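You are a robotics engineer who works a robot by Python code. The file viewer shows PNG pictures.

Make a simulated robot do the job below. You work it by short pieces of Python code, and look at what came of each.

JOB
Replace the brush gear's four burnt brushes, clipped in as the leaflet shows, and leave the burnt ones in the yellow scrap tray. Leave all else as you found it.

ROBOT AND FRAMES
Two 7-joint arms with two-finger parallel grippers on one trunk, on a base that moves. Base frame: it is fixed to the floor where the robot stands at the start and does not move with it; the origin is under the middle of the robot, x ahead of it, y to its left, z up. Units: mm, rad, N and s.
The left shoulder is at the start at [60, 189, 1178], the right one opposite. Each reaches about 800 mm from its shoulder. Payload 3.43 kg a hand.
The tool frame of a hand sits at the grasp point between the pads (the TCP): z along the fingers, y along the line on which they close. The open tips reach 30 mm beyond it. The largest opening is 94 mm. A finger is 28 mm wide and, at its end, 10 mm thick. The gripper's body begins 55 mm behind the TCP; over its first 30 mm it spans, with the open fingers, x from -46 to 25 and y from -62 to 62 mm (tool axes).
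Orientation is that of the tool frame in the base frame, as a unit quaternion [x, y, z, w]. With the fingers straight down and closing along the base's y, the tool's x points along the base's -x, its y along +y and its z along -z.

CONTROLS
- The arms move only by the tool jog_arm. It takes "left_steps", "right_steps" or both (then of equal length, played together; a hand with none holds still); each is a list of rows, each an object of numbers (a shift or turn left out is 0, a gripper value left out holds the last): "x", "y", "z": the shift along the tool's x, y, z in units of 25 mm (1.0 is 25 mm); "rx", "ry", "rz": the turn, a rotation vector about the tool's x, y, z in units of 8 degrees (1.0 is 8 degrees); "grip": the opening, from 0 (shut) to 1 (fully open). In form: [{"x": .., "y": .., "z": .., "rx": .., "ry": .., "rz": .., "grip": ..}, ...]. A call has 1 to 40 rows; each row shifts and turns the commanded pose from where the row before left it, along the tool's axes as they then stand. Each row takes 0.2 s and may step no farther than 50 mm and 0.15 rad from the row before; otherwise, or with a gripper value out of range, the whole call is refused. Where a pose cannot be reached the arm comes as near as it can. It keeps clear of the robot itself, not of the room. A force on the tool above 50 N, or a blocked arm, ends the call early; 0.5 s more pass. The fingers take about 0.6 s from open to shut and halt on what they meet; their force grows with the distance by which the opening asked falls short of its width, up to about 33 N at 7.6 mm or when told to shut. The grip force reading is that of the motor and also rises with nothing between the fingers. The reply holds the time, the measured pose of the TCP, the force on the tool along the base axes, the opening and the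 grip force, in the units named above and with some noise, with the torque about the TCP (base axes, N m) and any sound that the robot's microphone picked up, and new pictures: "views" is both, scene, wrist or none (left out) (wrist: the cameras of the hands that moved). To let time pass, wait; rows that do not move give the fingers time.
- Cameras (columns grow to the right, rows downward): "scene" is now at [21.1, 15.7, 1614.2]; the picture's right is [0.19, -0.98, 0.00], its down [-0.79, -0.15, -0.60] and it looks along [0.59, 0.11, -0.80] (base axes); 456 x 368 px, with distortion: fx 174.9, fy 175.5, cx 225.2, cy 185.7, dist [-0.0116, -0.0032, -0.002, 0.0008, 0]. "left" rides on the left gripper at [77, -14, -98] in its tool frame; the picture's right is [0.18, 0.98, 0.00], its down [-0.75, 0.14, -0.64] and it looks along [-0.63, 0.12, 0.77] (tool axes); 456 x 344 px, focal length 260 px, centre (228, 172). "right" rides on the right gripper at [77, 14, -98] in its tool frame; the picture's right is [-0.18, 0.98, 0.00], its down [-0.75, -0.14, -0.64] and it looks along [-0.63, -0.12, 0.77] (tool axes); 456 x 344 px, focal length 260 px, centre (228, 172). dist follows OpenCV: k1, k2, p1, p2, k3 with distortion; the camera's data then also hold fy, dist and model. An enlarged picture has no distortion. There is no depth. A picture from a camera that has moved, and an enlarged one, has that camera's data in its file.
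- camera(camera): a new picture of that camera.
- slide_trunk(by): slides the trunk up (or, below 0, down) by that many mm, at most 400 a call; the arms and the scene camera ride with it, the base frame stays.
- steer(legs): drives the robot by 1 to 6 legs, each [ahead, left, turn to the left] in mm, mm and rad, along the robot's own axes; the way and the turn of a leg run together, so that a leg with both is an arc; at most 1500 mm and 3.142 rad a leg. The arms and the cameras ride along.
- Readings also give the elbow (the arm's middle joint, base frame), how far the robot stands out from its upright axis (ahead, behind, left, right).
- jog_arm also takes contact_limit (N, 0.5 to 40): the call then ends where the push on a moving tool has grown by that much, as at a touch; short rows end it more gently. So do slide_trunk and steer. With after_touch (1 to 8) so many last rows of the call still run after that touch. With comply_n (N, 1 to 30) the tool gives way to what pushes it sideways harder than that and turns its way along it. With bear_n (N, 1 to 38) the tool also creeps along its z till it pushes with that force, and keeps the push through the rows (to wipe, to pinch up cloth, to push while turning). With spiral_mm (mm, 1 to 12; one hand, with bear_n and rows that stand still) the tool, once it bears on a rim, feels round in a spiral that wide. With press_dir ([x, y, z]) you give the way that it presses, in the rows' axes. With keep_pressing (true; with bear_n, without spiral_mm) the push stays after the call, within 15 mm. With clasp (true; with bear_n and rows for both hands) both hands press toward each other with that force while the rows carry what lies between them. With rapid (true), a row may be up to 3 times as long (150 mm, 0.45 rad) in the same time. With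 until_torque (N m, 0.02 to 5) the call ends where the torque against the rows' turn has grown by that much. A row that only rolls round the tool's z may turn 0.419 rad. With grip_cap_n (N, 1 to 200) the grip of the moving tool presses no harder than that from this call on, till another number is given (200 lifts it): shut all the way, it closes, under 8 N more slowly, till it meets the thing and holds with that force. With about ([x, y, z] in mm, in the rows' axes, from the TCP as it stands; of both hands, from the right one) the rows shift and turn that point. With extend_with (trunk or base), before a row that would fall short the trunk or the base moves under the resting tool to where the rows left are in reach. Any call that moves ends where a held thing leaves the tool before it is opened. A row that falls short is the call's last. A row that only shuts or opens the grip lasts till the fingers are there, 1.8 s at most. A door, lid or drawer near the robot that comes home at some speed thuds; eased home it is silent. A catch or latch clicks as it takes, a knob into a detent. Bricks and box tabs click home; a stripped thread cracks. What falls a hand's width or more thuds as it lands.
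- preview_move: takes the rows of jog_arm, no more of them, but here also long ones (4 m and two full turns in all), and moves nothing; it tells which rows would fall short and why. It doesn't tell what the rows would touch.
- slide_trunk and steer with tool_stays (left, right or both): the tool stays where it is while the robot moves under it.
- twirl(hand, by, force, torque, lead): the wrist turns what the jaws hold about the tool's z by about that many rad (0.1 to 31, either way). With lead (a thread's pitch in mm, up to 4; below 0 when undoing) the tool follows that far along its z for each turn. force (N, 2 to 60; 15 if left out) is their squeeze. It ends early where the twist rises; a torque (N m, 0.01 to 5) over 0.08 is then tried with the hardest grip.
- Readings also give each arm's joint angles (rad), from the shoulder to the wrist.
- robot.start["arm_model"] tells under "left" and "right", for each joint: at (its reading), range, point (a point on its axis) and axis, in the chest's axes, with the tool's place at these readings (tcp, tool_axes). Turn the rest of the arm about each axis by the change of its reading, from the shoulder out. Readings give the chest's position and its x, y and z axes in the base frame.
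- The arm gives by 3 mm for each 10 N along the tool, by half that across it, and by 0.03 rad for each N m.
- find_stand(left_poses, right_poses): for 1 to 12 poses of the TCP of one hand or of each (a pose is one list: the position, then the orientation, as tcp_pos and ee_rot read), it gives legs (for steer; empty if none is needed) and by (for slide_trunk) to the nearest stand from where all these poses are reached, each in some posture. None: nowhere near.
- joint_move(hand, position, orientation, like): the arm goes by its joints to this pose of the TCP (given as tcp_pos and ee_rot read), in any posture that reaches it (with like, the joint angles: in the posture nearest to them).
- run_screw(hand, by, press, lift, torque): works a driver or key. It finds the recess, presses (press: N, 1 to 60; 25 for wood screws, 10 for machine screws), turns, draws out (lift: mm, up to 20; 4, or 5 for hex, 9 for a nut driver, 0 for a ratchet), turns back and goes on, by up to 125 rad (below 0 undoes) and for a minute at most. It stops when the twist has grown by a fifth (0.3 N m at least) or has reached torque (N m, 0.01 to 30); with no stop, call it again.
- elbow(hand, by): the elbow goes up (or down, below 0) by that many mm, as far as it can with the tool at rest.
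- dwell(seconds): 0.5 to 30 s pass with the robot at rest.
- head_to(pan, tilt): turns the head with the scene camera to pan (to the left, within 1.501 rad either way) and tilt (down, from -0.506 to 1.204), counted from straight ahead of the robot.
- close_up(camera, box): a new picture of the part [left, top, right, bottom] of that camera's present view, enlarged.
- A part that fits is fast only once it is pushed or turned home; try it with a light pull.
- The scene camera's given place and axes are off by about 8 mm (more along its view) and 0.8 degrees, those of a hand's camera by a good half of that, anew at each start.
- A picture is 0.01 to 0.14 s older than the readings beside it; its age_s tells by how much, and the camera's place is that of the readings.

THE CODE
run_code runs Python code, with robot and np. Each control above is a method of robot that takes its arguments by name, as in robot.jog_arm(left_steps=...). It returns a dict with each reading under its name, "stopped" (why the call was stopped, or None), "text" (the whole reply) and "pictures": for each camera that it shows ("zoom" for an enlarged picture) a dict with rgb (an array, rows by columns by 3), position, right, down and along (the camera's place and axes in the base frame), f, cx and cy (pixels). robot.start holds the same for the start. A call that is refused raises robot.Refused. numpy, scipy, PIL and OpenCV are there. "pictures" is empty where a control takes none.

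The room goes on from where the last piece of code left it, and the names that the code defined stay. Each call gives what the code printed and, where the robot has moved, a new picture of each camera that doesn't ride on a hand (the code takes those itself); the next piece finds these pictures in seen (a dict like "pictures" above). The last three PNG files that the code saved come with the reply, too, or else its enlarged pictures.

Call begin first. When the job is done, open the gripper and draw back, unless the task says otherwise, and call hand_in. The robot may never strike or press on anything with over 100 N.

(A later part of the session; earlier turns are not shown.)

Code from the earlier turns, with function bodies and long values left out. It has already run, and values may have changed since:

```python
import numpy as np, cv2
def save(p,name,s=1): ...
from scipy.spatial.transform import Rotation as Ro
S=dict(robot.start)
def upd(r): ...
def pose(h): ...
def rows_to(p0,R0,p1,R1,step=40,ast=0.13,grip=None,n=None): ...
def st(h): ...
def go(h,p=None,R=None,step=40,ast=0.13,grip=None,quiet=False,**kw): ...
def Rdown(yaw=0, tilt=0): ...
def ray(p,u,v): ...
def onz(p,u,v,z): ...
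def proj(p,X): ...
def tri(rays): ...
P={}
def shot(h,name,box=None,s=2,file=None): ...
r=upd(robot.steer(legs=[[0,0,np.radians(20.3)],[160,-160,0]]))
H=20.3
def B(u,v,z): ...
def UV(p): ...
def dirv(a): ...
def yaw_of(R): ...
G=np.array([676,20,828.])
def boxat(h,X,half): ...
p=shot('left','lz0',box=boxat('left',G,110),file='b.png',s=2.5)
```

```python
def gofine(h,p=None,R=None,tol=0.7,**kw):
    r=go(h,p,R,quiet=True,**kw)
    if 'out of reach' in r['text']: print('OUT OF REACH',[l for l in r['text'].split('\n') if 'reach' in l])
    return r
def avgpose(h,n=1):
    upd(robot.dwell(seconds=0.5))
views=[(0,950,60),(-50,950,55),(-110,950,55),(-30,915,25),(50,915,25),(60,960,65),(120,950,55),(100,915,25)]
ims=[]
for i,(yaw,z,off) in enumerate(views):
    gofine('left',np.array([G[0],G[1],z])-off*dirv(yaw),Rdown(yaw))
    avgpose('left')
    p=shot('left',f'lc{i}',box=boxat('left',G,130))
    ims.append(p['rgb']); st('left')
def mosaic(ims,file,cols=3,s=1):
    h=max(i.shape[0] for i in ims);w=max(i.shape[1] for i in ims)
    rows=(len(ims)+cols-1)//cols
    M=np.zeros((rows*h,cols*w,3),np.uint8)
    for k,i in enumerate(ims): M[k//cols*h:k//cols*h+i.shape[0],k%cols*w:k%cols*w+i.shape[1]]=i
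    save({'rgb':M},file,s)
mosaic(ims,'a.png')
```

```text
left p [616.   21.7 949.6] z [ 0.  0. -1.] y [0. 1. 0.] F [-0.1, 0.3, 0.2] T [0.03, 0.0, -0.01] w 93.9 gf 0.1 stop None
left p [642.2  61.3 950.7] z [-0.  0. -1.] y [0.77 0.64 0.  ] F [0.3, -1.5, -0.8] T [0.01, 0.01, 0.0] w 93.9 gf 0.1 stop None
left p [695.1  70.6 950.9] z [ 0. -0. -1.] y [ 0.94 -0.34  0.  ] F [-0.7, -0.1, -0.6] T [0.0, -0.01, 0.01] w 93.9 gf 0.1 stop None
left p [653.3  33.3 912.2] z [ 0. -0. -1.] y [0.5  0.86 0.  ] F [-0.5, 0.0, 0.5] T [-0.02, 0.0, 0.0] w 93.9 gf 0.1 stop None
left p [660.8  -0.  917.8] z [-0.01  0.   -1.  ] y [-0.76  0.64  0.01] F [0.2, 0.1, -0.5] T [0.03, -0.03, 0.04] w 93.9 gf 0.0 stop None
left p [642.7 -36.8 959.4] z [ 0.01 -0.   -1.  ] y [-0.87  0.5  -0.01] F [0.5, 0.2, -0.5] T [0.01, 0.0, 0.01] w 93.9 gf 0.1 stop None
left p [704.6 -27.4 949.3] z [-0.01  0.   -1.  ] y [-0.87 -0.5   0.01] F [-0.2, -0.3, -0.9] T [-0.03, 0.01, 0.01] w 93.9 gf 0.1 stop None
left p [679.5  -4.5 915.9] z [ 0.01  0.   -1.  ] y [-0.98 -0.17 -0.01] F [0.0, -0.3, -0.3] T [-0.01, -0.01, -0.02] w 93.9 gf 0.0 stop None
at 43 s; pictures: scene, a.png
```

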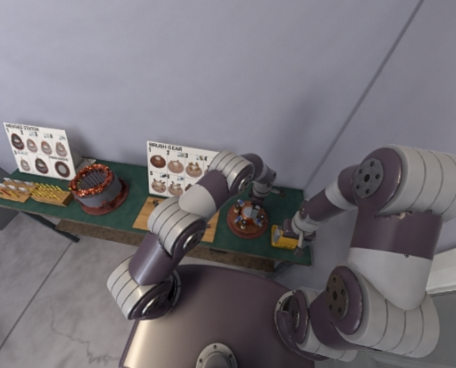

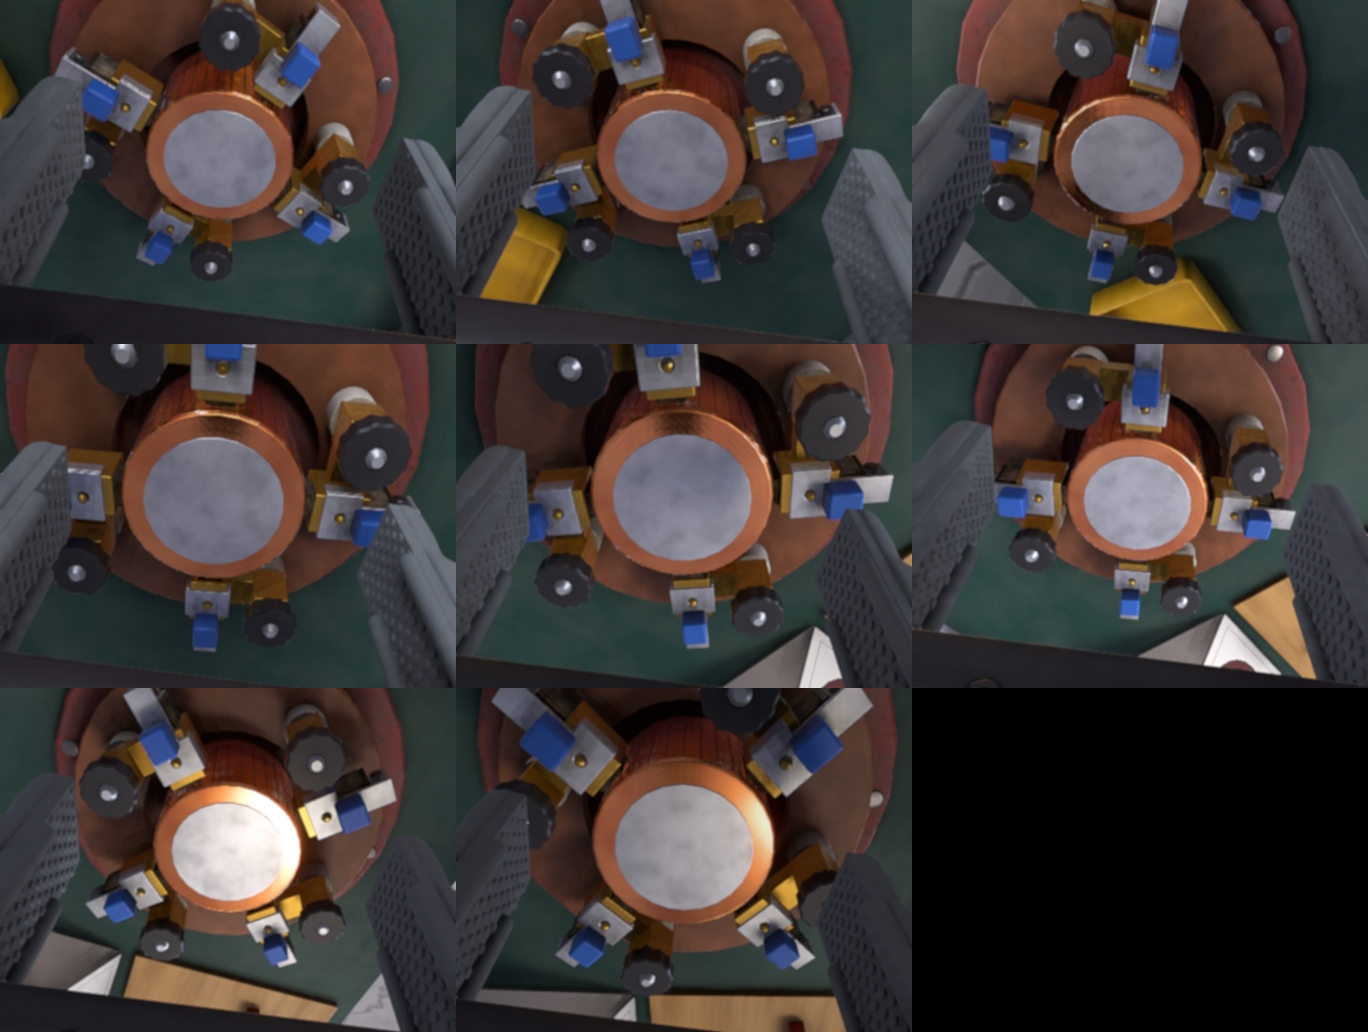

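```python
from scipy.optimize import least_squares
from scipy import ndimage as ndi
def blobs(p,minA=80):
    a=p['rgb'].astype(float)
    m=(a[...,2]-0.5*(a[...,0]+a[...,1])>28)&(a[...,2]>1.5*a[...,0])
    m=ndi.binary_opening(m,iterations=1); m=ndi.binary_fill_holes(m)
    L,n=ndi.label(m); out=[]
    for k in range(1,n+1):
        ys,xs=np.nonzero(L==k)
        if len(xs)<minA: continue
        edge=xs.min()==0 or ys.min()==0 or xs.max()==a.shape[1]-1 or ys.max()==a.shape[0]-1
        out.append((xs.mean()+.5,ys.mean()+.5,len(xs),edge))
    return out
def angG(X): return np.degrees(np.arctan2(X[1]-G[1],X[0]-G[0]))%360
obs=[]
for i in range(8):
    p=P[f'lc{i}']
    for u,v,A,e in blobs(p):
        X=onz(p,u,v,835); d=np.linalg.norm(X-p['position'])
        print(i,round(u,1),round(v,1),A,e,X,round(angG(X)),round(np.sqrt(A)*d/p['f'],1))
    # camera in tool frame
    print('   ',p['R'].inv().apply(p['position']-p['tcp']),p['R'].inv().apply(p['along'])*100,p['R'].inv().apply(p['right'])*100)
```

```text
0 300.7 66.0 1087 False [608.5   44.35 835.  ] 160 16.4
0 99.2 99.6 1102 False [641.98 -48.23 835.  ] 244 17.7
0 317.3 228.9 714 False [701.71  78.59 835.  ] 66 16.3
0 159.5 248.0 690 False [734.21 -14.21 835.  ] 330 16.7
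    [ 77.95 -14.32 -98.28] [-63.04  11.85  76.72] [18.43 98.29 -0.04]
1 167.9 39.6 1250 False [605.07  46.36 835.  ] 160 17.4
1 344.6 142.5 932 False [697.93  80.49 835.  ] 70 16.4
1 95.8 199.0 880 False [638.94 -46.03 835.  ] 241 17.7
1 246.3 264.7 630 False [731.19 -12.14 835.  ] 330 15.9
    [ 77.08 -14.72 -98.06] [-63.04  11.59  76.76] [18.36 98.3   0.22]
2 250.1 48.8 1125 False [698.47  85.26 835.  ] 71 16.3
2 87.7 144.4 657 False [608.9   52.02 835.  ] 154 14.2
2 333.5 204.4 820 False [732.04  -6.39 835.  ] 335 16.6
2 189.9 265.8 560 False [640.39 -39.41 835.  ] 239 15.1
    [ 78.13 -15.87 -96.13] [-63.13  11.69  76.67] [18.28 98.32  0.06]
3 224.2 8.3 618 True [611.99  42.49 835.  ] 161 9.8
3 366.7 182.9 837 False [698.21  77.49 835.  ] 69 13.5
3 205.2 287.2 848 False [733.44 -14.16 835.  ] 329 15.6
    [ 76.11 -15.42 -98.56] [-63.13  11.94  76.64] [18.44 98.28 -0.11]
4 206.8 6.4 479 True [647.39 -43.7  835.  ] 246 8.9
4 388.0 155.5 1091 False [609.28  44.17 835.  ] 160 15.5
4 81.2 179.3 690 False [733.27 -12.74 835.  ] 330 12.7
4 238.6 286.1 706 False [704.    79.64 835.  ] 65 14.5
    [ 77.85 -13.75 -98.52] [-63.01  11.96  76.72] [18.57 98.26 -0.05]
5 234.0 43.9 1034 False [646.3  -48.86 835.  ] 247 16.4
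5 100.9 158.6 911 False [738.19 -15.24 835.  ] 330 18.0
5 346.3 181.6 695 False [611.79  44.2  835.  ] 159 15.7
5 218.4 259.9 501 False [704.59  77.83 835.  ] 64 15.0
    [ 77.47 -13.9  -97.86] [-63.04  11.86  76.72] [18.42 98.28 -0.06]
6 159.7 55.1 1140 False [740.57 -10.61 835.  ] 335 16.7
6 353.7 127.7 768 False [646.94 -44.39 835.  ] 246 14.7
6 119.4 219.4 722 False [706.34  82.48 835.  ] 64 16.3
6 275.5 264.2 448 False [612.87  49.3  835.  ] 155 13.5
    [ 76.73 -14.15 -98.44] [-63.05  11.67  76.73] [18.51 98.27  0.25]
7 92.0 53.9 1884 False [740.9  -12.09 835.  ] 334 18.5
7 361.9 59.2 1476 False [646.22 -45.86 835.  ] 246 16.1
7 130.7 261.8 865 False [706.41  82.56 835.  ] 64 15.5
7 326.2 265.5 714 False [611.65  49.13 835.  ] 156 14.0
    [ 76.95 -13.82 -98.09] [-62.96  11.81  76.79] [18.33 98.31 -0.09]
at 43 s; pictures: none, as the robot has not moved
```

```python
import time
t0=time.time()
for i in range(6):
    r=robot.camera(camera='left'); p=r['pictures']['left']; print(p['position'],np.array(p['along'])*100,list(r.keys()) if i==0 else '', r.get('left_tcp_pos'))
print(time.time()-t0)
for i in range(8):
    r=upd(robot.dwell(seconds=0.5)); print(r['t'],r['left_tcp_pos'],r['left_ee_rot'],r['left_joint angles'],r['chest position'],r['robot x, y, heading'],r['left_contact_force'])
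print(time.time()-t0)
```

```text
[ 706.   -77.9 1014.1] [-22.2   59.96 -76.89] ['stopped', 'text', 'taken', 'pictures'] None
[ 706.   -77.9 1014.1] [-22.2   59.96 -76.89]  None
[ 706.   -77.9 1014.1] [-22.2   59.96 -76.89]  None
[ 706.   -77.9 1014.1] [-22.2   59.96 -76.89]  None
[ 706.   -77.9 1014.1] [-22.2   59.96 -76.89]  None
[ 706.   -77.9 1014.1] [-22.2   59.96 -76.89]  None
4.151002645492554
43.1 [679.6, -4.6, 915.9] [0.766, -0.642, 0.002, -0.002] [-0.567, 0.906, 0.29, 1.223, 0.0, 0.716, 1.963] [208.1, -97.5, 1177.2] [204.4, -96.5, 0.349] [0.3, -0.5, -0.4]
43.6 [679.6, -4.6, 915.9] [0.766, -0.642, 0.002, -0.002] [-0.567, 0.906, 0.29, 1.223, 0.0, 0.716, 1.963] [208.1, -97.5, 1177.2] [204.4, -96.5, 0.349] [-0.1, -0.6, 0.4]
44.1 [679.6, -4.6, 915.9] [0.766, -0.642, 0.002, -0.002] [-0.567, 0.906, 0.29, 1.223, 0.0, 0.716, 1.963] [208.1, -97.5, 1177.2] [204.4, -96.5, 0.349] [-0.4, -0.7, 0.2]
44.6 [679.6, -4.6, 915.9] [0.766, -0.642, 0.002, -0.002] [-0.567, 0.906, 0.29, 1.223, 0.0, 0.716, 1.963] [208.1, -97.5, 1177.2] [204.4, -96.5, 0.349] [0.5, 0.5, 0.1]
45.1 [679.6, -4.6, 915.9] [0.766, -0.642, 0.002, -0.002] [-0.567, 0.906, 0.29, 1.223, 0.0, 0.716, 1.963] [208.1, -97.5, 1177.2] [204.4, -96.5, 0.349] [0.6, 0.5, 0.2]
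45.6 [679.6, -4.6, 916.0] [0.766, -0.642, 0.002, -0.002] [-0.567, 0.906, 0.29, 1.223, 0.0, 0.716, 1.963] [208.1, -97.5, 1177.2] [204.4, -96.5, 0.349] [0.1, -0.1, 1.5]
46.1 [679.6, -4.6, 916.0] [0.766, -0.642, 0.002, -0.002] [-0.567, 0.906, 0.29, 1.223, 0.0, 0.716, 1.963] [208.1, -97.5, 1177.2] [204.4, -96.5, 0.349] [-0.6, -0.1, -0.4]
46.6 [679.6, -4.6, 916.0] [0.766, -0.642, 0.002, -0.002] [-0.567, 0.906, 0.29, 1.223, 0.0, 0.716, 1.963] [208.1, -97.5, 1177.2] [204.4, -96.5, 0.349] [0.3, 0.3, -0.8]
7.787901401519775
at 47 s; pictures: scene
```

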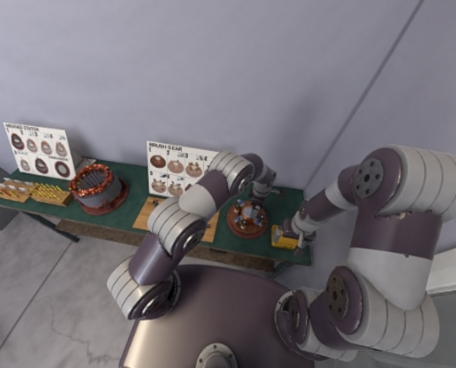

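```python
print(P['lc7']['position'],P['lc7']['tcp'])
bad={(2,1),(3,0),(3,1),(4,0),(4,2),(0,9)}
obs=[]
for i in range(8):
    p=P[f'lc{i}']
    for j,(u,v,A,e) in enumerate(blobs(p)):
        if e or (i,j) in bad: continue
        a=angG(onz(p,u,v,835)); k=int(np.argmin([abs((a-b+180)%360-180) for b in (66,158,244,332)]))
        obs.append((f'lc{i}',k,u,v))
NOM={'left':(np.array([77,-14,-98.]),np.array([[.1839,.9829,0],[-.7546,.1412,-.6409],[-.6299,.118,.7676]])),
     'right':(np.array([77,14,-98.]),np.array([[-.1839,.9829,0],[-.7546,-.1412,-.6409],[-.6299,-.118,.7676]]))}
def corr(p,c,mode='cam'):
    q=dict(p)
    if mode=='cam':
        M=np.array([p['right'],p['down'],p['along']]).T; o=np.array(p['position'],float)
    else:
        o=p['tcp']+p['R'].apply(NOM[p['cam']][0]); M=p['R'].as_matrix()@NOM[p['cam']][1].T
    o=o+M@c[:3]; M=M@Ro.from_rotvec(c[3:6]).as_matrix()
    q.update(position=o,right=M[:,0],down=M[:,1],along=M[:,2]); return q
K0=np.array([[703,80,835],[610,46,835],[644,-46,835],[735,-12,835.]])
for mode in('cam','tcp'):
    def res(x):
        K=x[6:].reshape(4,3); out=[]
        for n,k,u,v in obs:
            q=corr(P[n],x[:6],mode); d=np.linalg.norm(K[k]-q['position'])
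            out+=list((proj(q,K[k])[0]-[u,v])*d/q['f'])
        return np.r_[out,x[:3]/4*.4,x[3:6]/.008*.4]
    s=least_squares(res,np.r_[np.zeros(6),K0.ravel()])
    print(mode,s.x[:3],np.degrees(s.x[3:6]),'rms',np.sqrt(np.mean(s.fun[:-6]**2)));print(s.x[6:].reshape(4,3))
    for o,e in zip(obs,s.fun[:-6].reshape(-1,2)): print(o[:2],e,end=';')
    print()
```

```text
[ 706.   -77.9 1014.1] [679.5  -4.5 915.9]
cam [2.68 4.35 4.03] [-0.75  0.1  -0.07] rms 0.49952962938594325
[[700.64  79.41 847.07]
 [611.98  46.56 847.43]
 [644.74 -41.66 845.94]
 [733.3   -9.45 845.98]]
('lc0', 1) [-0.07 -0.49];('lc0', 2) [-0.65 -0.42];('lc0', 0) [-0.12 -0.81];('lc0', 3) [-0.83 -0.57];('lc1', 1) [-0.38 -0.11];('lc1', 0) [ 0.49 -0.06];('lc1', 2) [ 0.08 -0.56];('lc1', 3) [ 0.22 -0.46];('lc2', 0) [0.32 0.47];('lc2', 3) [0.77 0.79];('lc2', 2) [0.12 0.74];('lc3', 3) [ 0.39 -0.69];('lc4', 1) [-0.18  1.26];('lc4', 0) [-0.21 -0.27];('lc5', 2) [0.56 0.93];('lc5', 3) [-0.05  0.66];('lc5', 1) [0.06 0.76];('lc5', 0) [0.09 0.45];('lc6', 3) [-0.01  0.36];('lc6', 2) [-0.57 -0.12];('lc6', 0) [-0.25  0.45];('lc6', 1) [ 0.25 -0.37];('lc7', 3) [-0.06 -0.15];('lc7', 2) [-0.24 -0.64];('lc7', 0) [ 0.05 -0.21];('lc7', 1) [ 0.35 -0.99];
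tcp [ 3.51  5.62 -0.09] [-0.63 -0.19 -0.31] rms 0.5131498365604589
[[701.68  79.66 848.08]
 [611.81  46.76 847.68]
 [645.11 -43.03 847.27]
 [734.88 -10.07 846.58]]
('lc0', 1) [ 0.32 -0.56];('lc0', 2) [-0.63 -0.21];('lc0', 0) [ 0.02 -0.32];('lc0', 3) [-0.38 -0.59];('lc1', 1) [-0.34  0.5 ];('lc1', 0) [-0.14  1.09];('lc1', 2) [-0.14  0.47];('lc1', 3) [0.04 0.11];('lc2', 0) [-0.08 -0.57];('lc2', 3) [ 0.18 -0.73];('lc2', 2) [-0.21 -0.43];('lc3', 3) [-0.37  1.04];('lc4', 1) [0.13 1.21];('lc4', 0) [ 0.1 -0.2];('lc5', 2) [0.73 0.67];('lc5', 3) [0.49 0.2 ];('lc5', 1) [0.44 0.62];('lc5', 0) [0.35 0.32];('lc6', 3) [-0.43  0.35];('lc6', 2) [-0.52  0.06];('lc6', 0) [-0.35  0.56];('lc6', 1) [ 0.03 -0.34];('lc7', 3) [ 0.37 -0.41];('lc7', 2) [-0.09 -0.69];('lc7', 0) [ 0.33 -0.82];('lc7', 1) [ 0.2  -1.33];
at 47 s; pictures: none, as the robot has not moved
```

```python
gofine('left',[660,20,950],Rdown(60))
gofine('left',B(520,60,900),Rdown(H)); avgpose('left'); st('left')
p=shot('left','b0',file='a.png')
gofine('left',B(520,260,900),Rdown(H)); avgpose('left'); st('left')
p=shot('left','b1',file='b.png')
```

```text
left p [469.6 236.3 894.9] z [ 0. -0. -1.] y [-0.35  0.94 -0.  ] F [0.4, -0.6, -0.2] T [0.01, -0.01, 0.0] w 93.9 gf 0.1 stop None
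left p [396.2 423.  905.6] z [ 0. -0. -1.] y [-0.35  0.94 -0.  ] F [-0.6, -0.2, 0.2] T [-0.03, -0.01, -0.01] w 93.9 gf 0.1 stop None
at 54 s; pictures: scene, a.png, b.png
```

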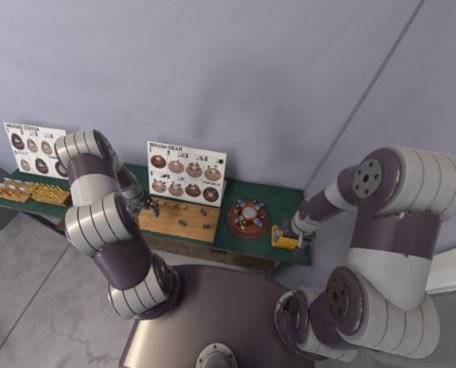

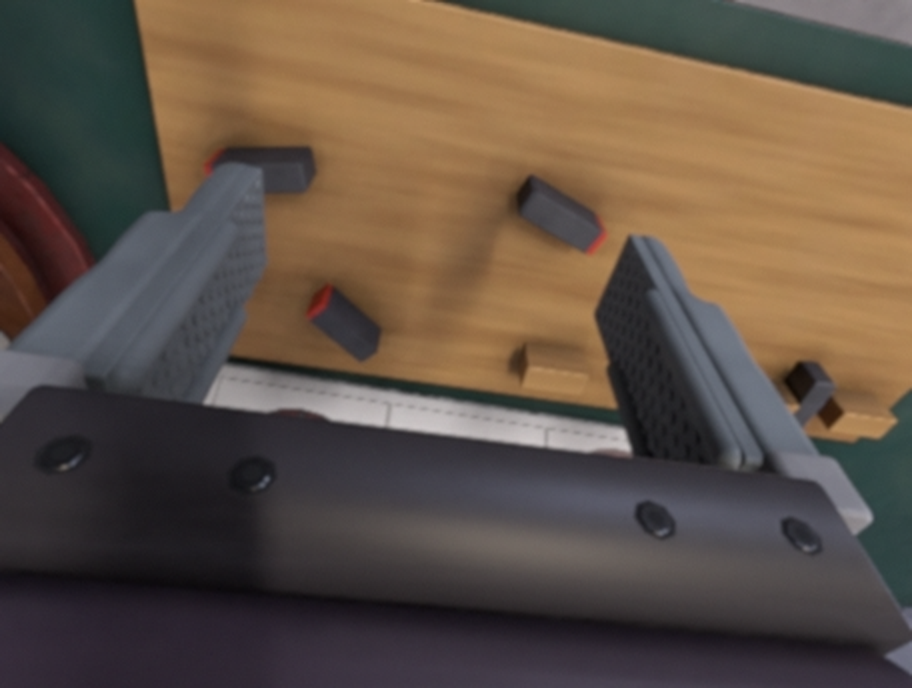

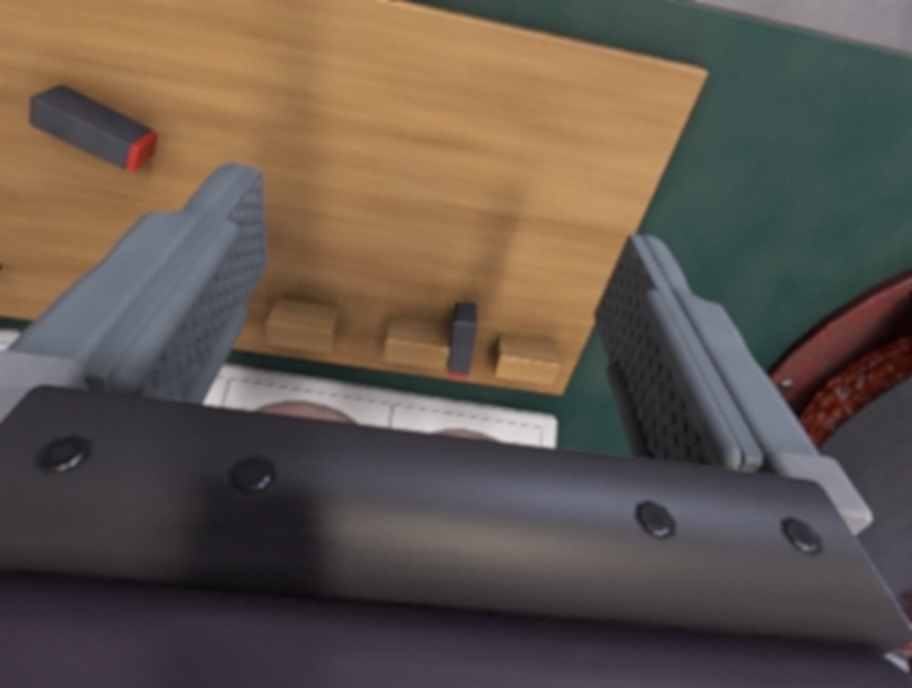

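```python
C={h:pose(h) for h in('left','right')}
def err(h):
    p,R=pose(h); return p-C[h][0],np.degrees((R*C[h][1].inv()).as_rotvec())
def mv(h,p=None,R=None,step=40,ast=0.13,grip=None,n=None,pad=0,show=True,**kw):
    p0,R0=C[h]
    p=p0 if p is None else np.array(p,float)
    R=R0 if R is None else R
    rows=rows_to(p0,R0,p,R,step,ast,grip,n)+[{'x':0.0}]*pad
    ok=True
    while rows:
        r=upd(robot.jog_arm(**{h+'_steps':rows[:40]},**kw)); rows=rows[40:]
        extra=[l for l in r['text'].split('\n') if not any(l.startswith(k) for k in('t:','left_','right_','trunk travel','robot x','stands out','chest','head pan','left joints allow','right joints allow'))]
        if extra: print('  !!',extra)
        if r['stopped'] or 'out of reach' in r['text']: ok=False; break
    C[h]=(p,R) if ok else pose(h)
    if show:
        e=err(h); print(h,'at',pose(h)[0],'err',e[0],e[1],'F',S[h+'_contact_force'],'w',S[h+'_grip_width'],'gf',S[h+'_finger_force'],'' if ok else 'STOPPED %s'%r['stopped'])
    return r
for q in [B(560,260,880),B(560,160,880),B(520,60,900),B(520,260,900),B(590,300,860)]:
    mv('left',q,Rdown(H)); upd(robot.dwell(seconds=1)); print('    ',err('left'),S['chest position'],S['robot x, y, heading'],S['left_joint angles'])
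p=shot('left','b2',file='a.png')
```

```text
left at [435.7 439.9 877.4] err [ 0.69  1.76 -2.6 ] [-0.4   0.28  0.09] F [0.0, -1.3, -0.2] w 93.9 gf 0.0 
     (array([ 0.69,  1.76, -2.4 ]), array([-0.36,  0.05, -0.13])) [207.3, -95.0, 1178.6] [204.4, -96.5, 0.349] [0.609, 0.754, 0.475, 1.487, 0.003, 0.429, -0.607]
left at [469.2 342.1 877.7] err [-0.51 -2.25 -2.3 ] [-0.25  0.07 -0.13] F [-0.2, -0.4, -0.4] w 93.9 gf 0.1 
     (array([-0.31, -2.25, -2.2 ]), array([-0.36,  0.05, -0.13])) [207.5, -95.4, 1178.6] [204.4, -96.5, 0.349] [0.379, 0.628, 0.569, 1.66, 0.007, 0.286, -0.38]
left at [468.8 234.5 896. ] err [ 1.91 -2.18 -4.  ] [-0.25  0.07 -0.02] F [0.1, 0.0, -0.2] w 93.9 gf 0.1 
     (array([ 0.41, -3.58, -3.6 ]), array([-0.25,  0.07, -0.02])) [207.4, -97.1, 1179.0] [204.4, -96.5, 0.349] [0.108, 0.449, 0.646, 1.899, 0.016, 0.152, -0.119]
left at [400.6 427.2 896.9] err [ 3.1   2.94 -3.1 ] [-0.34 -0.06 -0.13] F [-0.4, -0.4, 0.6] w 93.9 gf 0.1 
     (array([ 3.2 ,  2.94, -3.1 ]), array([-0.36,  0.05, -0.13])) [207.1, -96.3, 1179.0] [204.4, -96.5, 0.349] [0.665, 0.627, 0.522, 1.621, 0.003, 0.375, -0.663]
left at [450.7 486.3 858. ] err [ 1.43  0.24 -2.  ] [-0.36  0.05 -0.13] F [0.2, -0.3, 0.4] w 93.9 gf 0.1 
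     (array([ 1.63,  0.34, -2.2 ]), array([-0.36,  0.05, -0.13])) [206.6, -95.5, 1179.9] [204.4, -96.5, 0.349] [0.641, 0.941, 0.393, 1.265, 0.003, 0.545, -0.639]
at 65 s; pictures: scene, a.png
```

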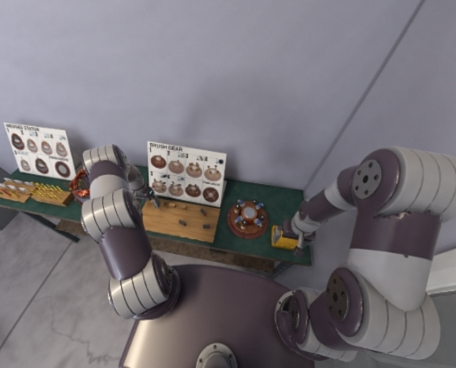

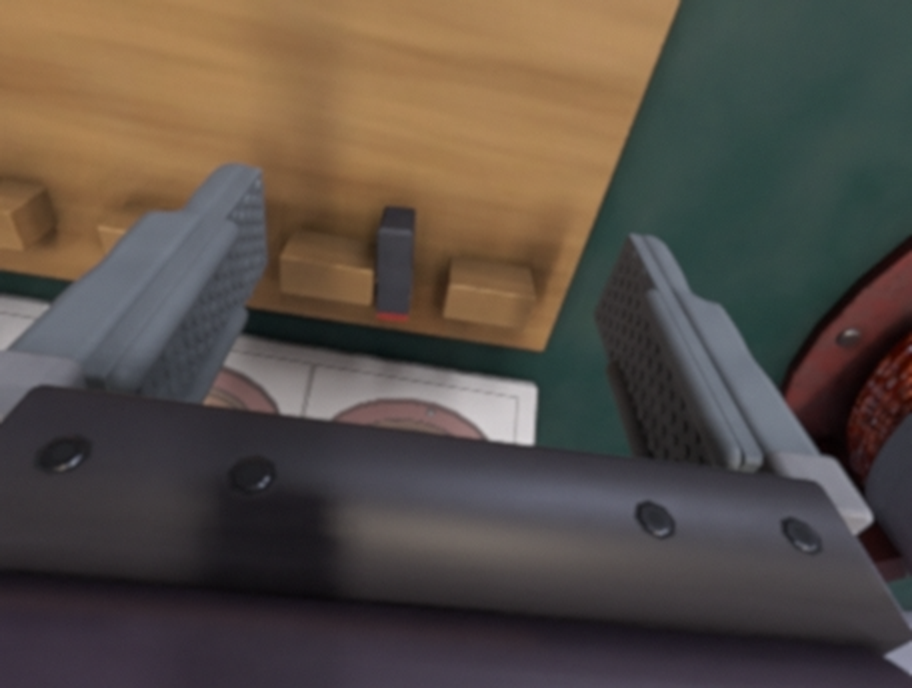

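```python
p=shot('left','b2z',box=[130,75,280,188],file='a.png',s=2.5)
def fine(h,p,R=None,tol=0.5,atol=0.25,it=4,show=True,**kw):
    # go to p,R and trim on the measured pose; C is re-based so that it stands for the real pose
    p=np.array(p,float); R=C[h][1] if R is None else R
    r=mv(h,p,R,show=False,pad=2,**kw)
    if r['stopped'] or 'out of reach' in r['text']: st(h); return r
    for i in range(it):
        e=err(h)
        if np.linalg.norm(e[0])<tol and np.linalg.norm(e[1])<atol: break
        pm,Rm=pose(h)
        if np.linalg.norm(e[1])<atol: Rm=R
        C[h]=(pm,Rm); r=mv(h,p,R,show=False,pad=2)
        if r['stopped']: break
    if show: e=err(h); print(h,'fine',pose(h)[0],'err',e[0],e[1],'it',i,'F',S[h+'_contact_force'],'w',S[h+'_grip_width'])
    return r
print(Rdown(0,30).apply([0,0,1]))
Gc=np.array([673,18.5,830.])
tgt=Gc-95*dirv(H+45)+[0,0,40]
R=Rdown(H+45,-35)
print(R.apply([0,0,1]),tgt+R.apply([77,14,-98]))
p0,R0=pose('right')
print(robot.preview_move(right_steps=rows_to(p0,R0,tgt,R))['text'])
```

```text
[-0.5   0.   -0.87]
[ 0.24  0.52 -0.82] [ 570.74 -170.33  906.11]
every row is in reach
at 65 s; pictures: scene, a.png
```

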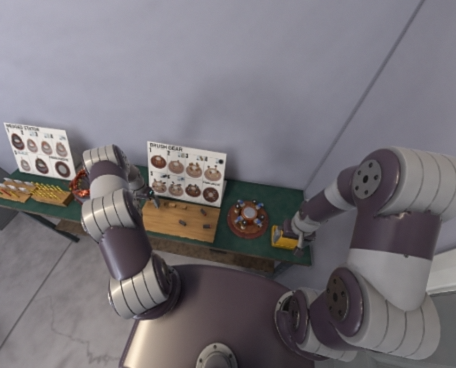

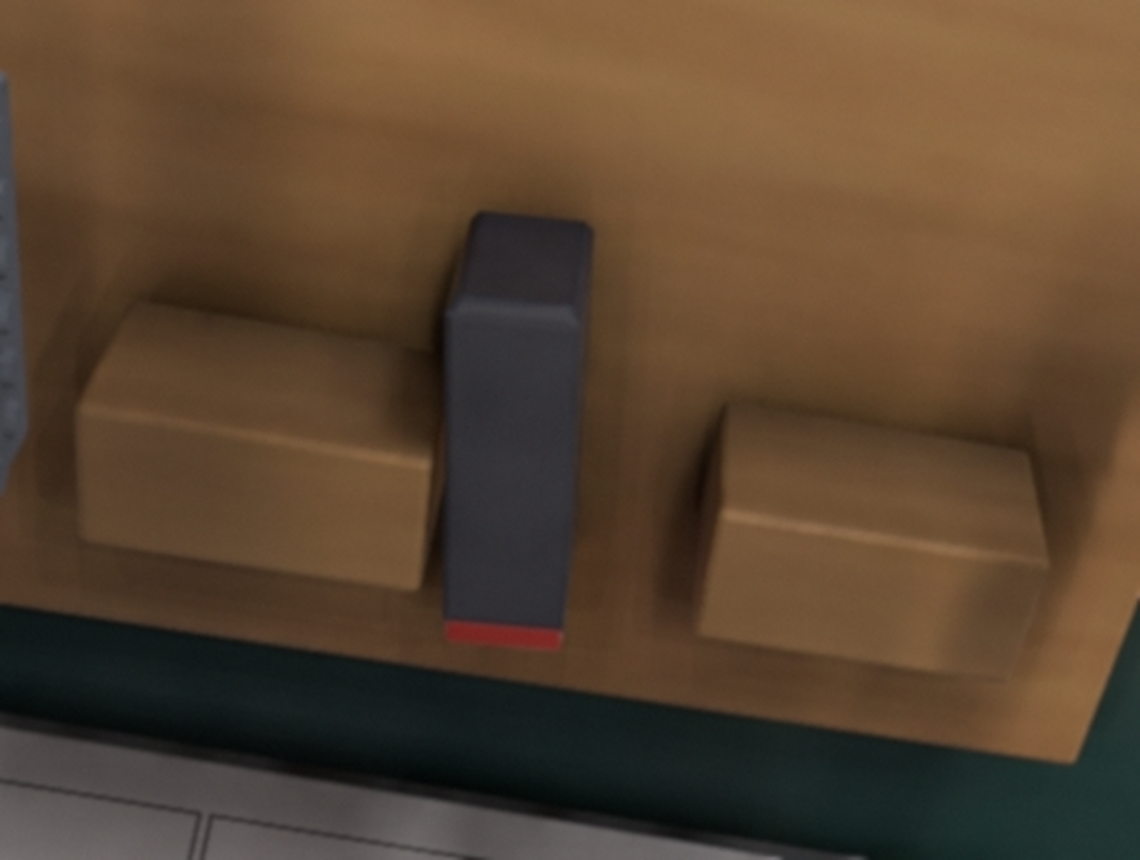

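```python
mv('left',B(500,150,930),Rdown(H))
R=Rdown(H+45,-35)
C['right']=pose('right')
mv('right',Gc-130*dirv(H+45)+[0,0,110],R)
fine('right',Gc-125*dirv(H+45)+[0,0,50],R)
p=shot('right','s0',file='a.png')
hold=[65,155,245,335]
p=shot('right','s0a',box=boxat('right',Gc+55*dirv(335),45),file='b.png',s=2.5)
p=shot('right','s0b',box=boxat('right',Gc+65*dirv(245)-[0,0,5],60),file='c.png',s=2.5)
```

```text
left at [416.5 315.6 927. ] err [-0.4   1.45 -3.  ] [-0.25  0.07 -0.02] F [0.1, 1.6, -0.1] w 93.9 gf 0.0 
right at [ 620.7 -102.4  939.3] err [ 2.02 -2.79 -0.7 ] [-0.25  0.25  0.19] F [0.5, 0.4, 0.2] w 94.2 gf 0.1 
right fine [620.2 -96.5 880.6] err [-0.57 -1.44  0.6 ] [-0.05 -0.01  0.04] it 3 F [0.2, 0.2, -0.2] w 94.2
at 72 s; pictures: scene, a.png, b.png, c.png
```

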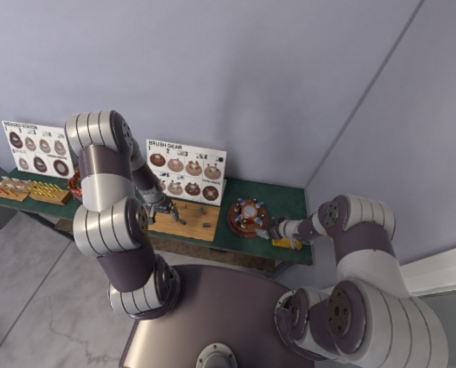

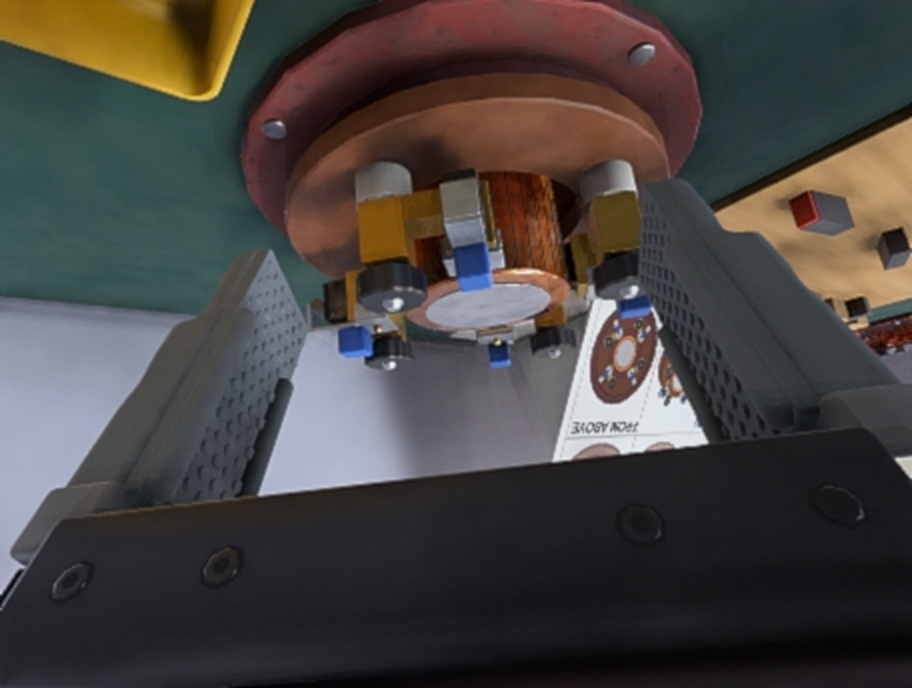

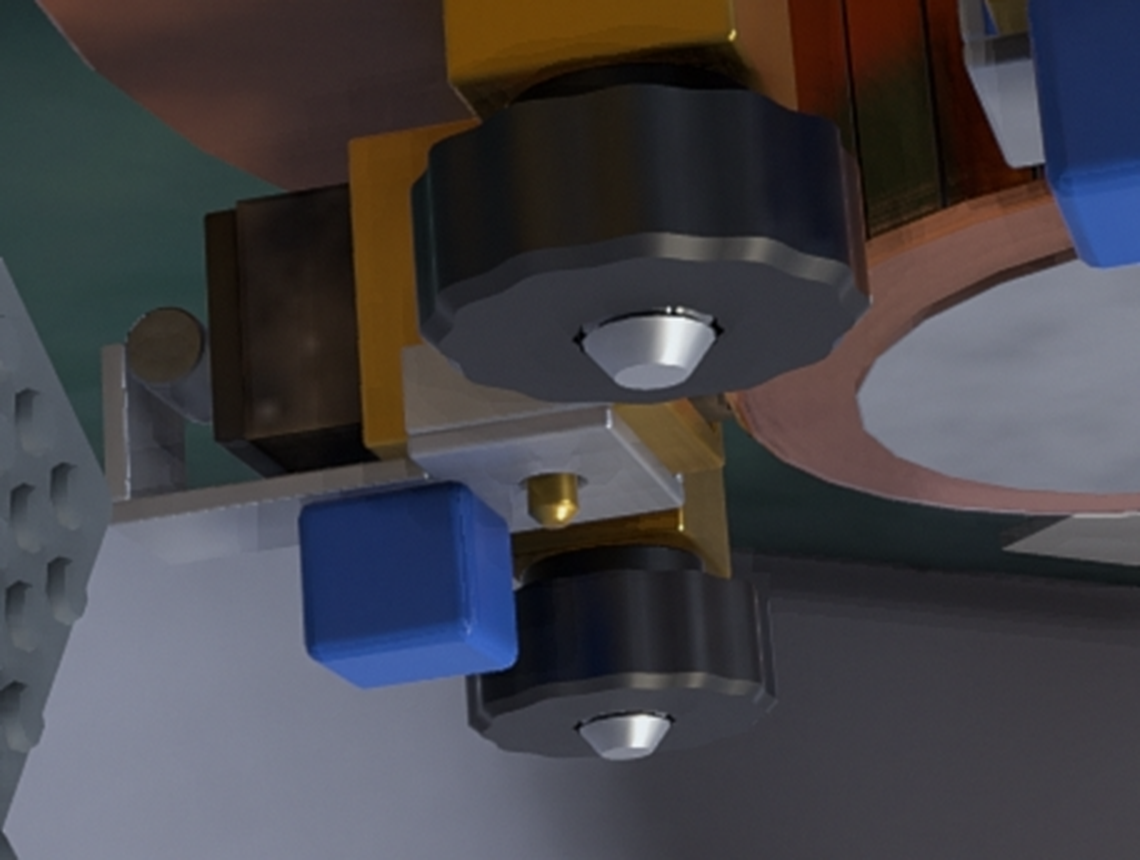

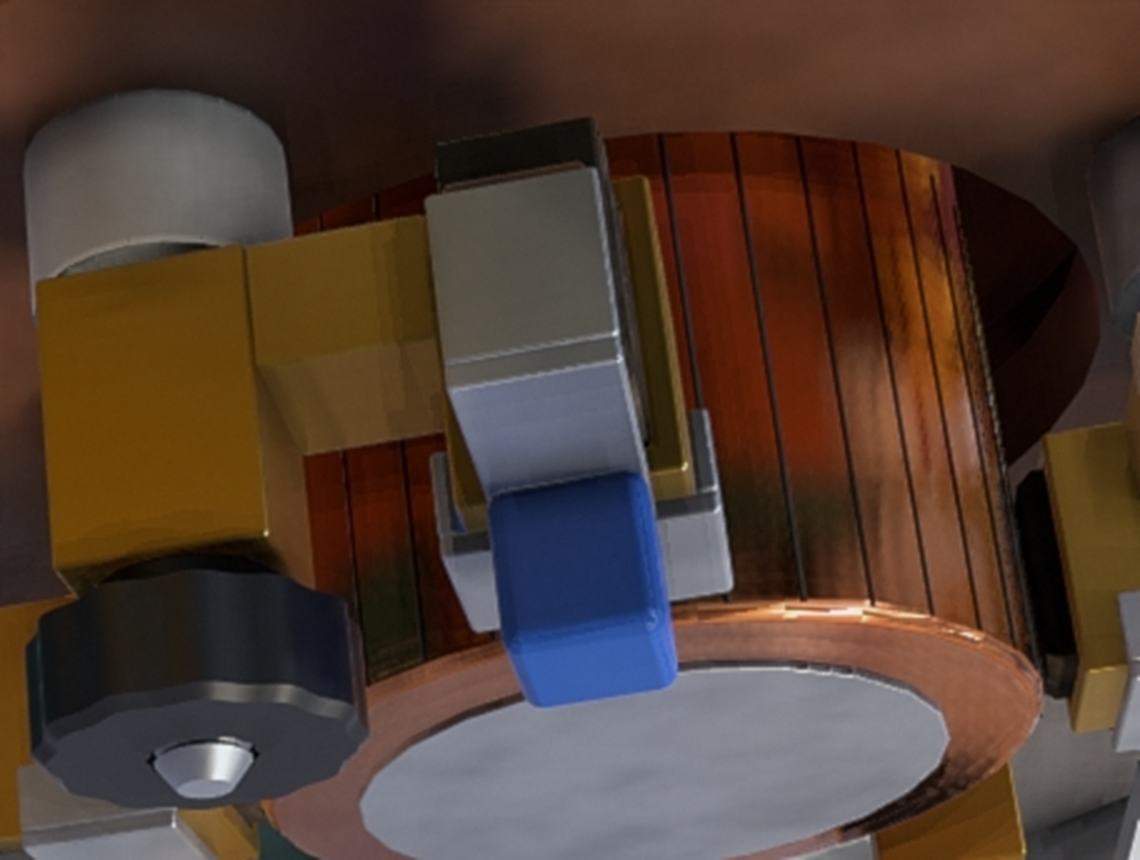

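```python
def viewpose(X,yaw,tilt,dist,h='right',ang=27):
    # TCP pose such that X lies in the free window of the hand camera at distance dist
    R=Rdown(yaw,tilt); cam=NOM[h][0]
    a=np.radians(ang); d=np.array([-np.sin(a),-cam[1]/125,np.cos(a)]); d/=np.linalg.norm(d)
    return X-R.apply(cam+d*dist),R
Gk=np.array([673,18.5,845.])
ims=[]
p=shot('right','rc0',box=boxat('right',Gk,110)); ims.append(p['rgb'])
mv('right',C['right'][0]+[0,0,60],show=False)
for i,(yaw,tilt,dist) in enumerate([(90,-25,230),(40,-30,230),(0,-25,230),(-30,-15,230),(0,0,210),(60,0,210),(120,0,220),(150,0,220)],1):
    q,R=viewpose(Gk,yaw,tilt,dist)
    t=robot.preview_move(right_steps=rows_to(*C['right'],q,R)[:40])['text']
    if 'every row' not in t: print(i,t); continue
    mv('right',q,R,pad=3); avgpose('right')
    p=shot('right',f'rc{i}',box=boxat('right',Gk,110)); ims.append(p['rgb'])
mosaic(ims,'a.png')
```

```text
right at [663.3 -52.3 931. ] err [ 1.9  -1.89  1.55] [ 0.08  0.15 -0.3 ] F [-0.9, -0.2, -0.6] w 94.2 gf 0.0 
  !! ['right hand out of reach, approached as far as the arm can: row 7 (row 7: joint 2, 3 at its end (1 is at the shoulder); short by 3.0 mm and 0.035 rad)']
right at [609.4 -23.9 924.1] err [0. 0. 0.] [0. 0. 0.] F [-0.3, 0.2, 0.2] w 94.2 gf 0.1 STOPPED None
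3 right hand would fall short: row 1, 2, 3, 4, 5, 6 (row 1: joint 2, 5 at its end (1 is at the shoulder); short by 7.0 mm and 0.087 rad; another posture of the arm reaches the last pose; with extend_with the robot looks for a place from which the rows are in reach)
4 right hand would fall short: row 1, 2, 3, 4, 5 (row 1: joint 2, 5 at its end (1 is at the shoulder); short by 5.0 mm and 0.087 rad; another posture of the arm reaches the last pose; with extend_with the robot looks for a place from which the rows are in reach)
5 right hand would fall short: row 5, 6, 7 (row 5: joint 5 at its end (1 is at the shoulder); short by 6.0 mm and 0.087 rad; another posture of the arm reaches the last pose; with extend_with the robot looks for a place from which the rows are in reach)
6 right hand would fall short: row 3 (row 3: the arm can't take that pose from this posture; short by 9.0 mm and 0.087 rad; another posture of the arm reaches the last pose; with extend_with the robot looks for a place from which the rows are in reach)
right at [675.9  -6.7 940.4] err [ 0.85 -0.68 -1.4 ] [-0.06 -0.1   0.41] F [0.7, -1.2, -0.1] w 94.2 gf 0.0 
right at [690.6  -2.2 940.6] err [ 3.57 -0.49 -1.2 ] [-0.14 -0.08  0.2 ] F [0.5, -0.4, -0.3] w 94.2 gf 0.0
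at 83 s; pictures: scene, a.png
```

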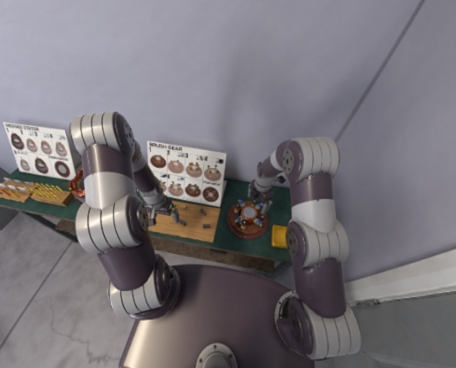

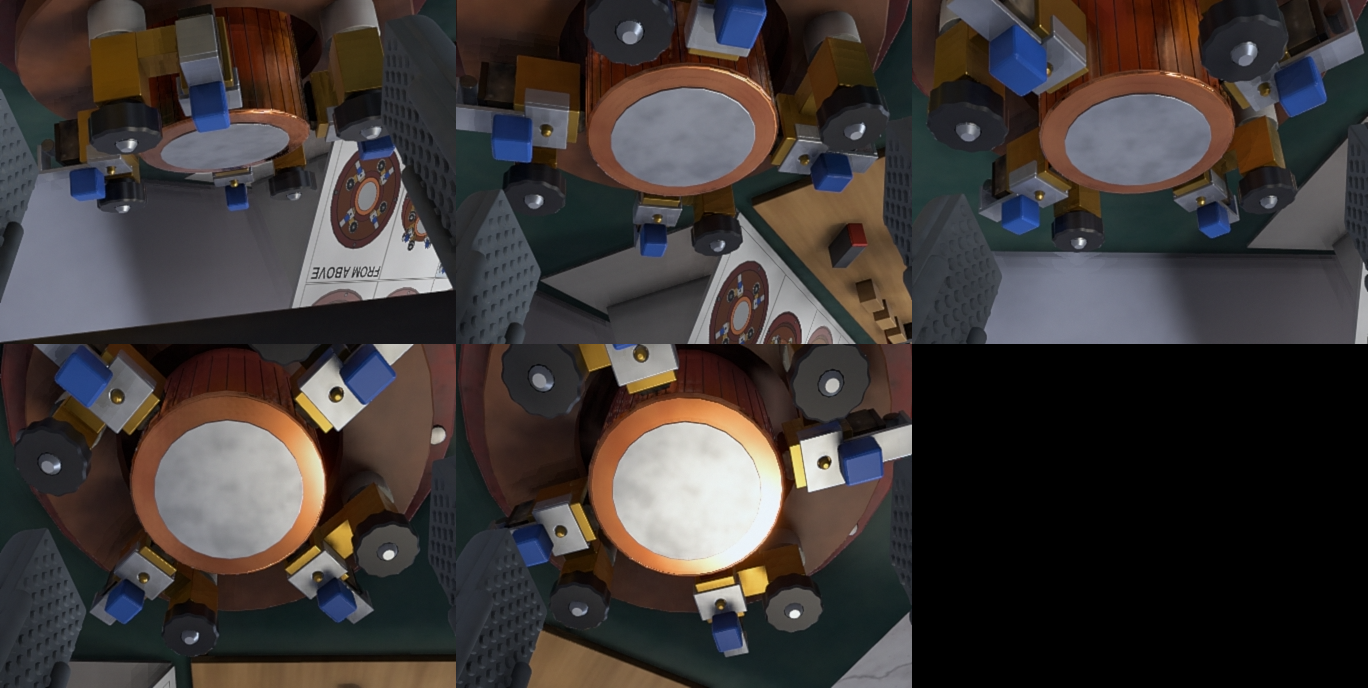

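```python
print(S['right_joint angles'],S['right_elbow'],S['chest position'],S['left_joint angles'])
for i,(yaw,tilt,dist) in enumerate([(90,0,240),(40,0,240),(-10,0,240),(-60,0,240)],9):
    q,R=viewpose(Gk,yaw,tilt,dist)
    t=robot.preview_move(right_steps=rows_to(*C['right'],q,R)[:40])['text']
    if 'every row' not in t: print(i,t); continue
    mv('right',q,R,pad=3); avgpose('right'); print(S['right_joint angles'])
    p=shot('right',f'rc{i}',box=boxat('right',Gk,110)); ims.append(p['rgb'])
mosaic(ims,'a.png')
```

```text
[-0.258, 0.984, -0.234, 1.833, -0.007, 0.557, -2.007] [544.0, -104.3, 1360.5] [207.2, -95.5, 1176.7] [0.426, 0.52, 0.34, 2.1, 0.0, 0.182, -0.421]
right at [662.5 -14.  958.9] err [ 2.21 -1.22 -0.61] [-0.16 -0.32  0.16] F [0.4, 0.2, 0.4] w 94.2 gf 0.1 
[-0.272, 0.859, -0.183, 1.951, -0.005, 0.513, -0.946]
right at [641.7   6.2 960.2] err [ 0.83 -1.93  0.69] [ 0.25 -0.03  0.13] F [-0.7, -0.5, 0.0] w 94.2 gf 0.1 
[-0.339, 0.833, -0.15, 1.955, 0.007, 0.501, -0.019]
right at [645.9  36.1 958.8] err [ 1.5  -0.35 -0.71] [-0.11  0.01  0.36] F [-0.6, -0.2, 0.3] w 94.2 gf 0.2 
[-0.389, 0.876, -0.145, 1.84, -0.003, 0.569, 0.913]
right at [669.6  53.2 959.9] err [1.23 1.25 0.39] [-0.1   0.06 -0.  ] F [0.6, 0.2, -0.6] w 94.2 gf 0.1 
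[-0.379, 0.937, -0.148, 1.695, 0.002, 0.658, 1.773]
at 94 s; pictures: scene, a.png
```

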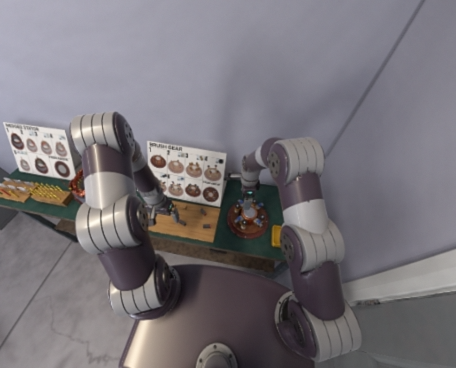

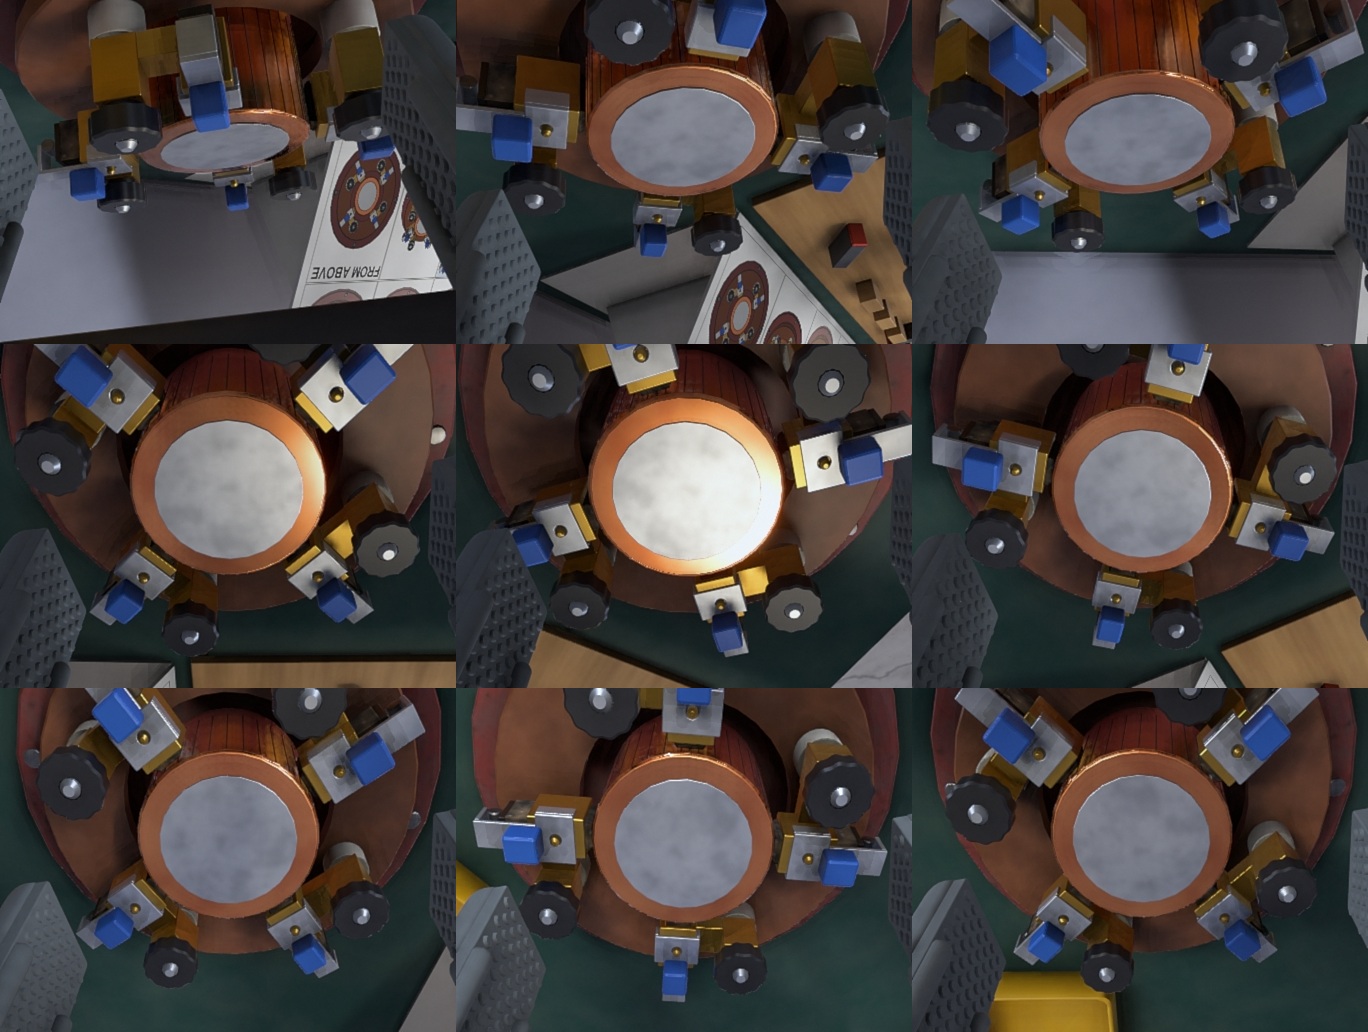

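```python
def corr(p,c,mode='avg',dv=None):
    q=dict(p)
    M=np.array([p['right'],p['down'],p['along']]).T; o=np.array(p['position'],float)
    if mode!='cam':
        o2=p['tcp']+p['R'].apply(NOM[p['cam']][0]); M2=p['R'].as_matrix()@NOM[p['cam']][1].T
        if mode=='tcp': o,M=o2,M2
        else: o=(o+o2)/2; M=Ro.from_matrix([M,M2]).mean().as_matrix()
    o=o+M@c[:3]; M=M@Ro.from_rotvec(c[3:6]).as_matrix()
    if dv is not None: o=o+dv[:3]; M=Ro.from_rotvec(dv[3:6]).as_matrix()@M
    q.update(position=o,right=M[:,0],down=M[:,1],along=M[:,2]); return q
K0=np.array([[701,79.5,847],[612,46.6,847],[645,-42,847],[734,-10,847.]])
obs=[]
for n in [k for k in P if k.startswith('lc') or k.startswith('rc')]:
    p=P[n]; q=corr(p,np.array([2.7,4.4,3,-.013,0,0]) if n[0]=='l' else np.zeros(6))
    pk=proj(q,K0)
    for u,v,A,e in blobs(p):
        k=int(np.argmin(np.linalg.norm(pk-[u,v],axis=1))); d=np.linalg.norm(K0[k]-q['position'])
        if np.linalg.norm(pk[k]-[u,v])*d/p['f']>10 or e: continue
        # expected silhouette area of a 12 mm cube
        w=(K0[k]-q['position'])/d; ax=[dirv(65),dirv(155),np.array([0,0,1.])]
        ea=sum(abs(w@a) for a in ax)*144*(p['f']/d)**2/ (w@q['along'])**3
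        obs.append((n,k,u,v,A/ea))
print(np.round([o[4] for o in obs],2))
```

```text
[0.95 1.08 0.97 1.05 1.   1.02 1.01 1.03 0.98 0.66 1.01 0.97 0.59 1.06 0.75 0.49 0.89 1.06 1.07 0.9  1.   0.92 0.83 0.89 0.71 1.05 0.84 0.84 0.69 1.05 0.54
 1.16 0.76 1.2  0.83 0.77 1.1  1.11 1.12 0.89 1.13 0.9  0.88 0.76 0.81 0.75 0.73 1.09 0.9  0.91 1.1  1.08 0.94 1.05 1.   1.14 1.1  1.13 1.   0.99]
at 94 s; pictures: none, as the robot has not moved
```

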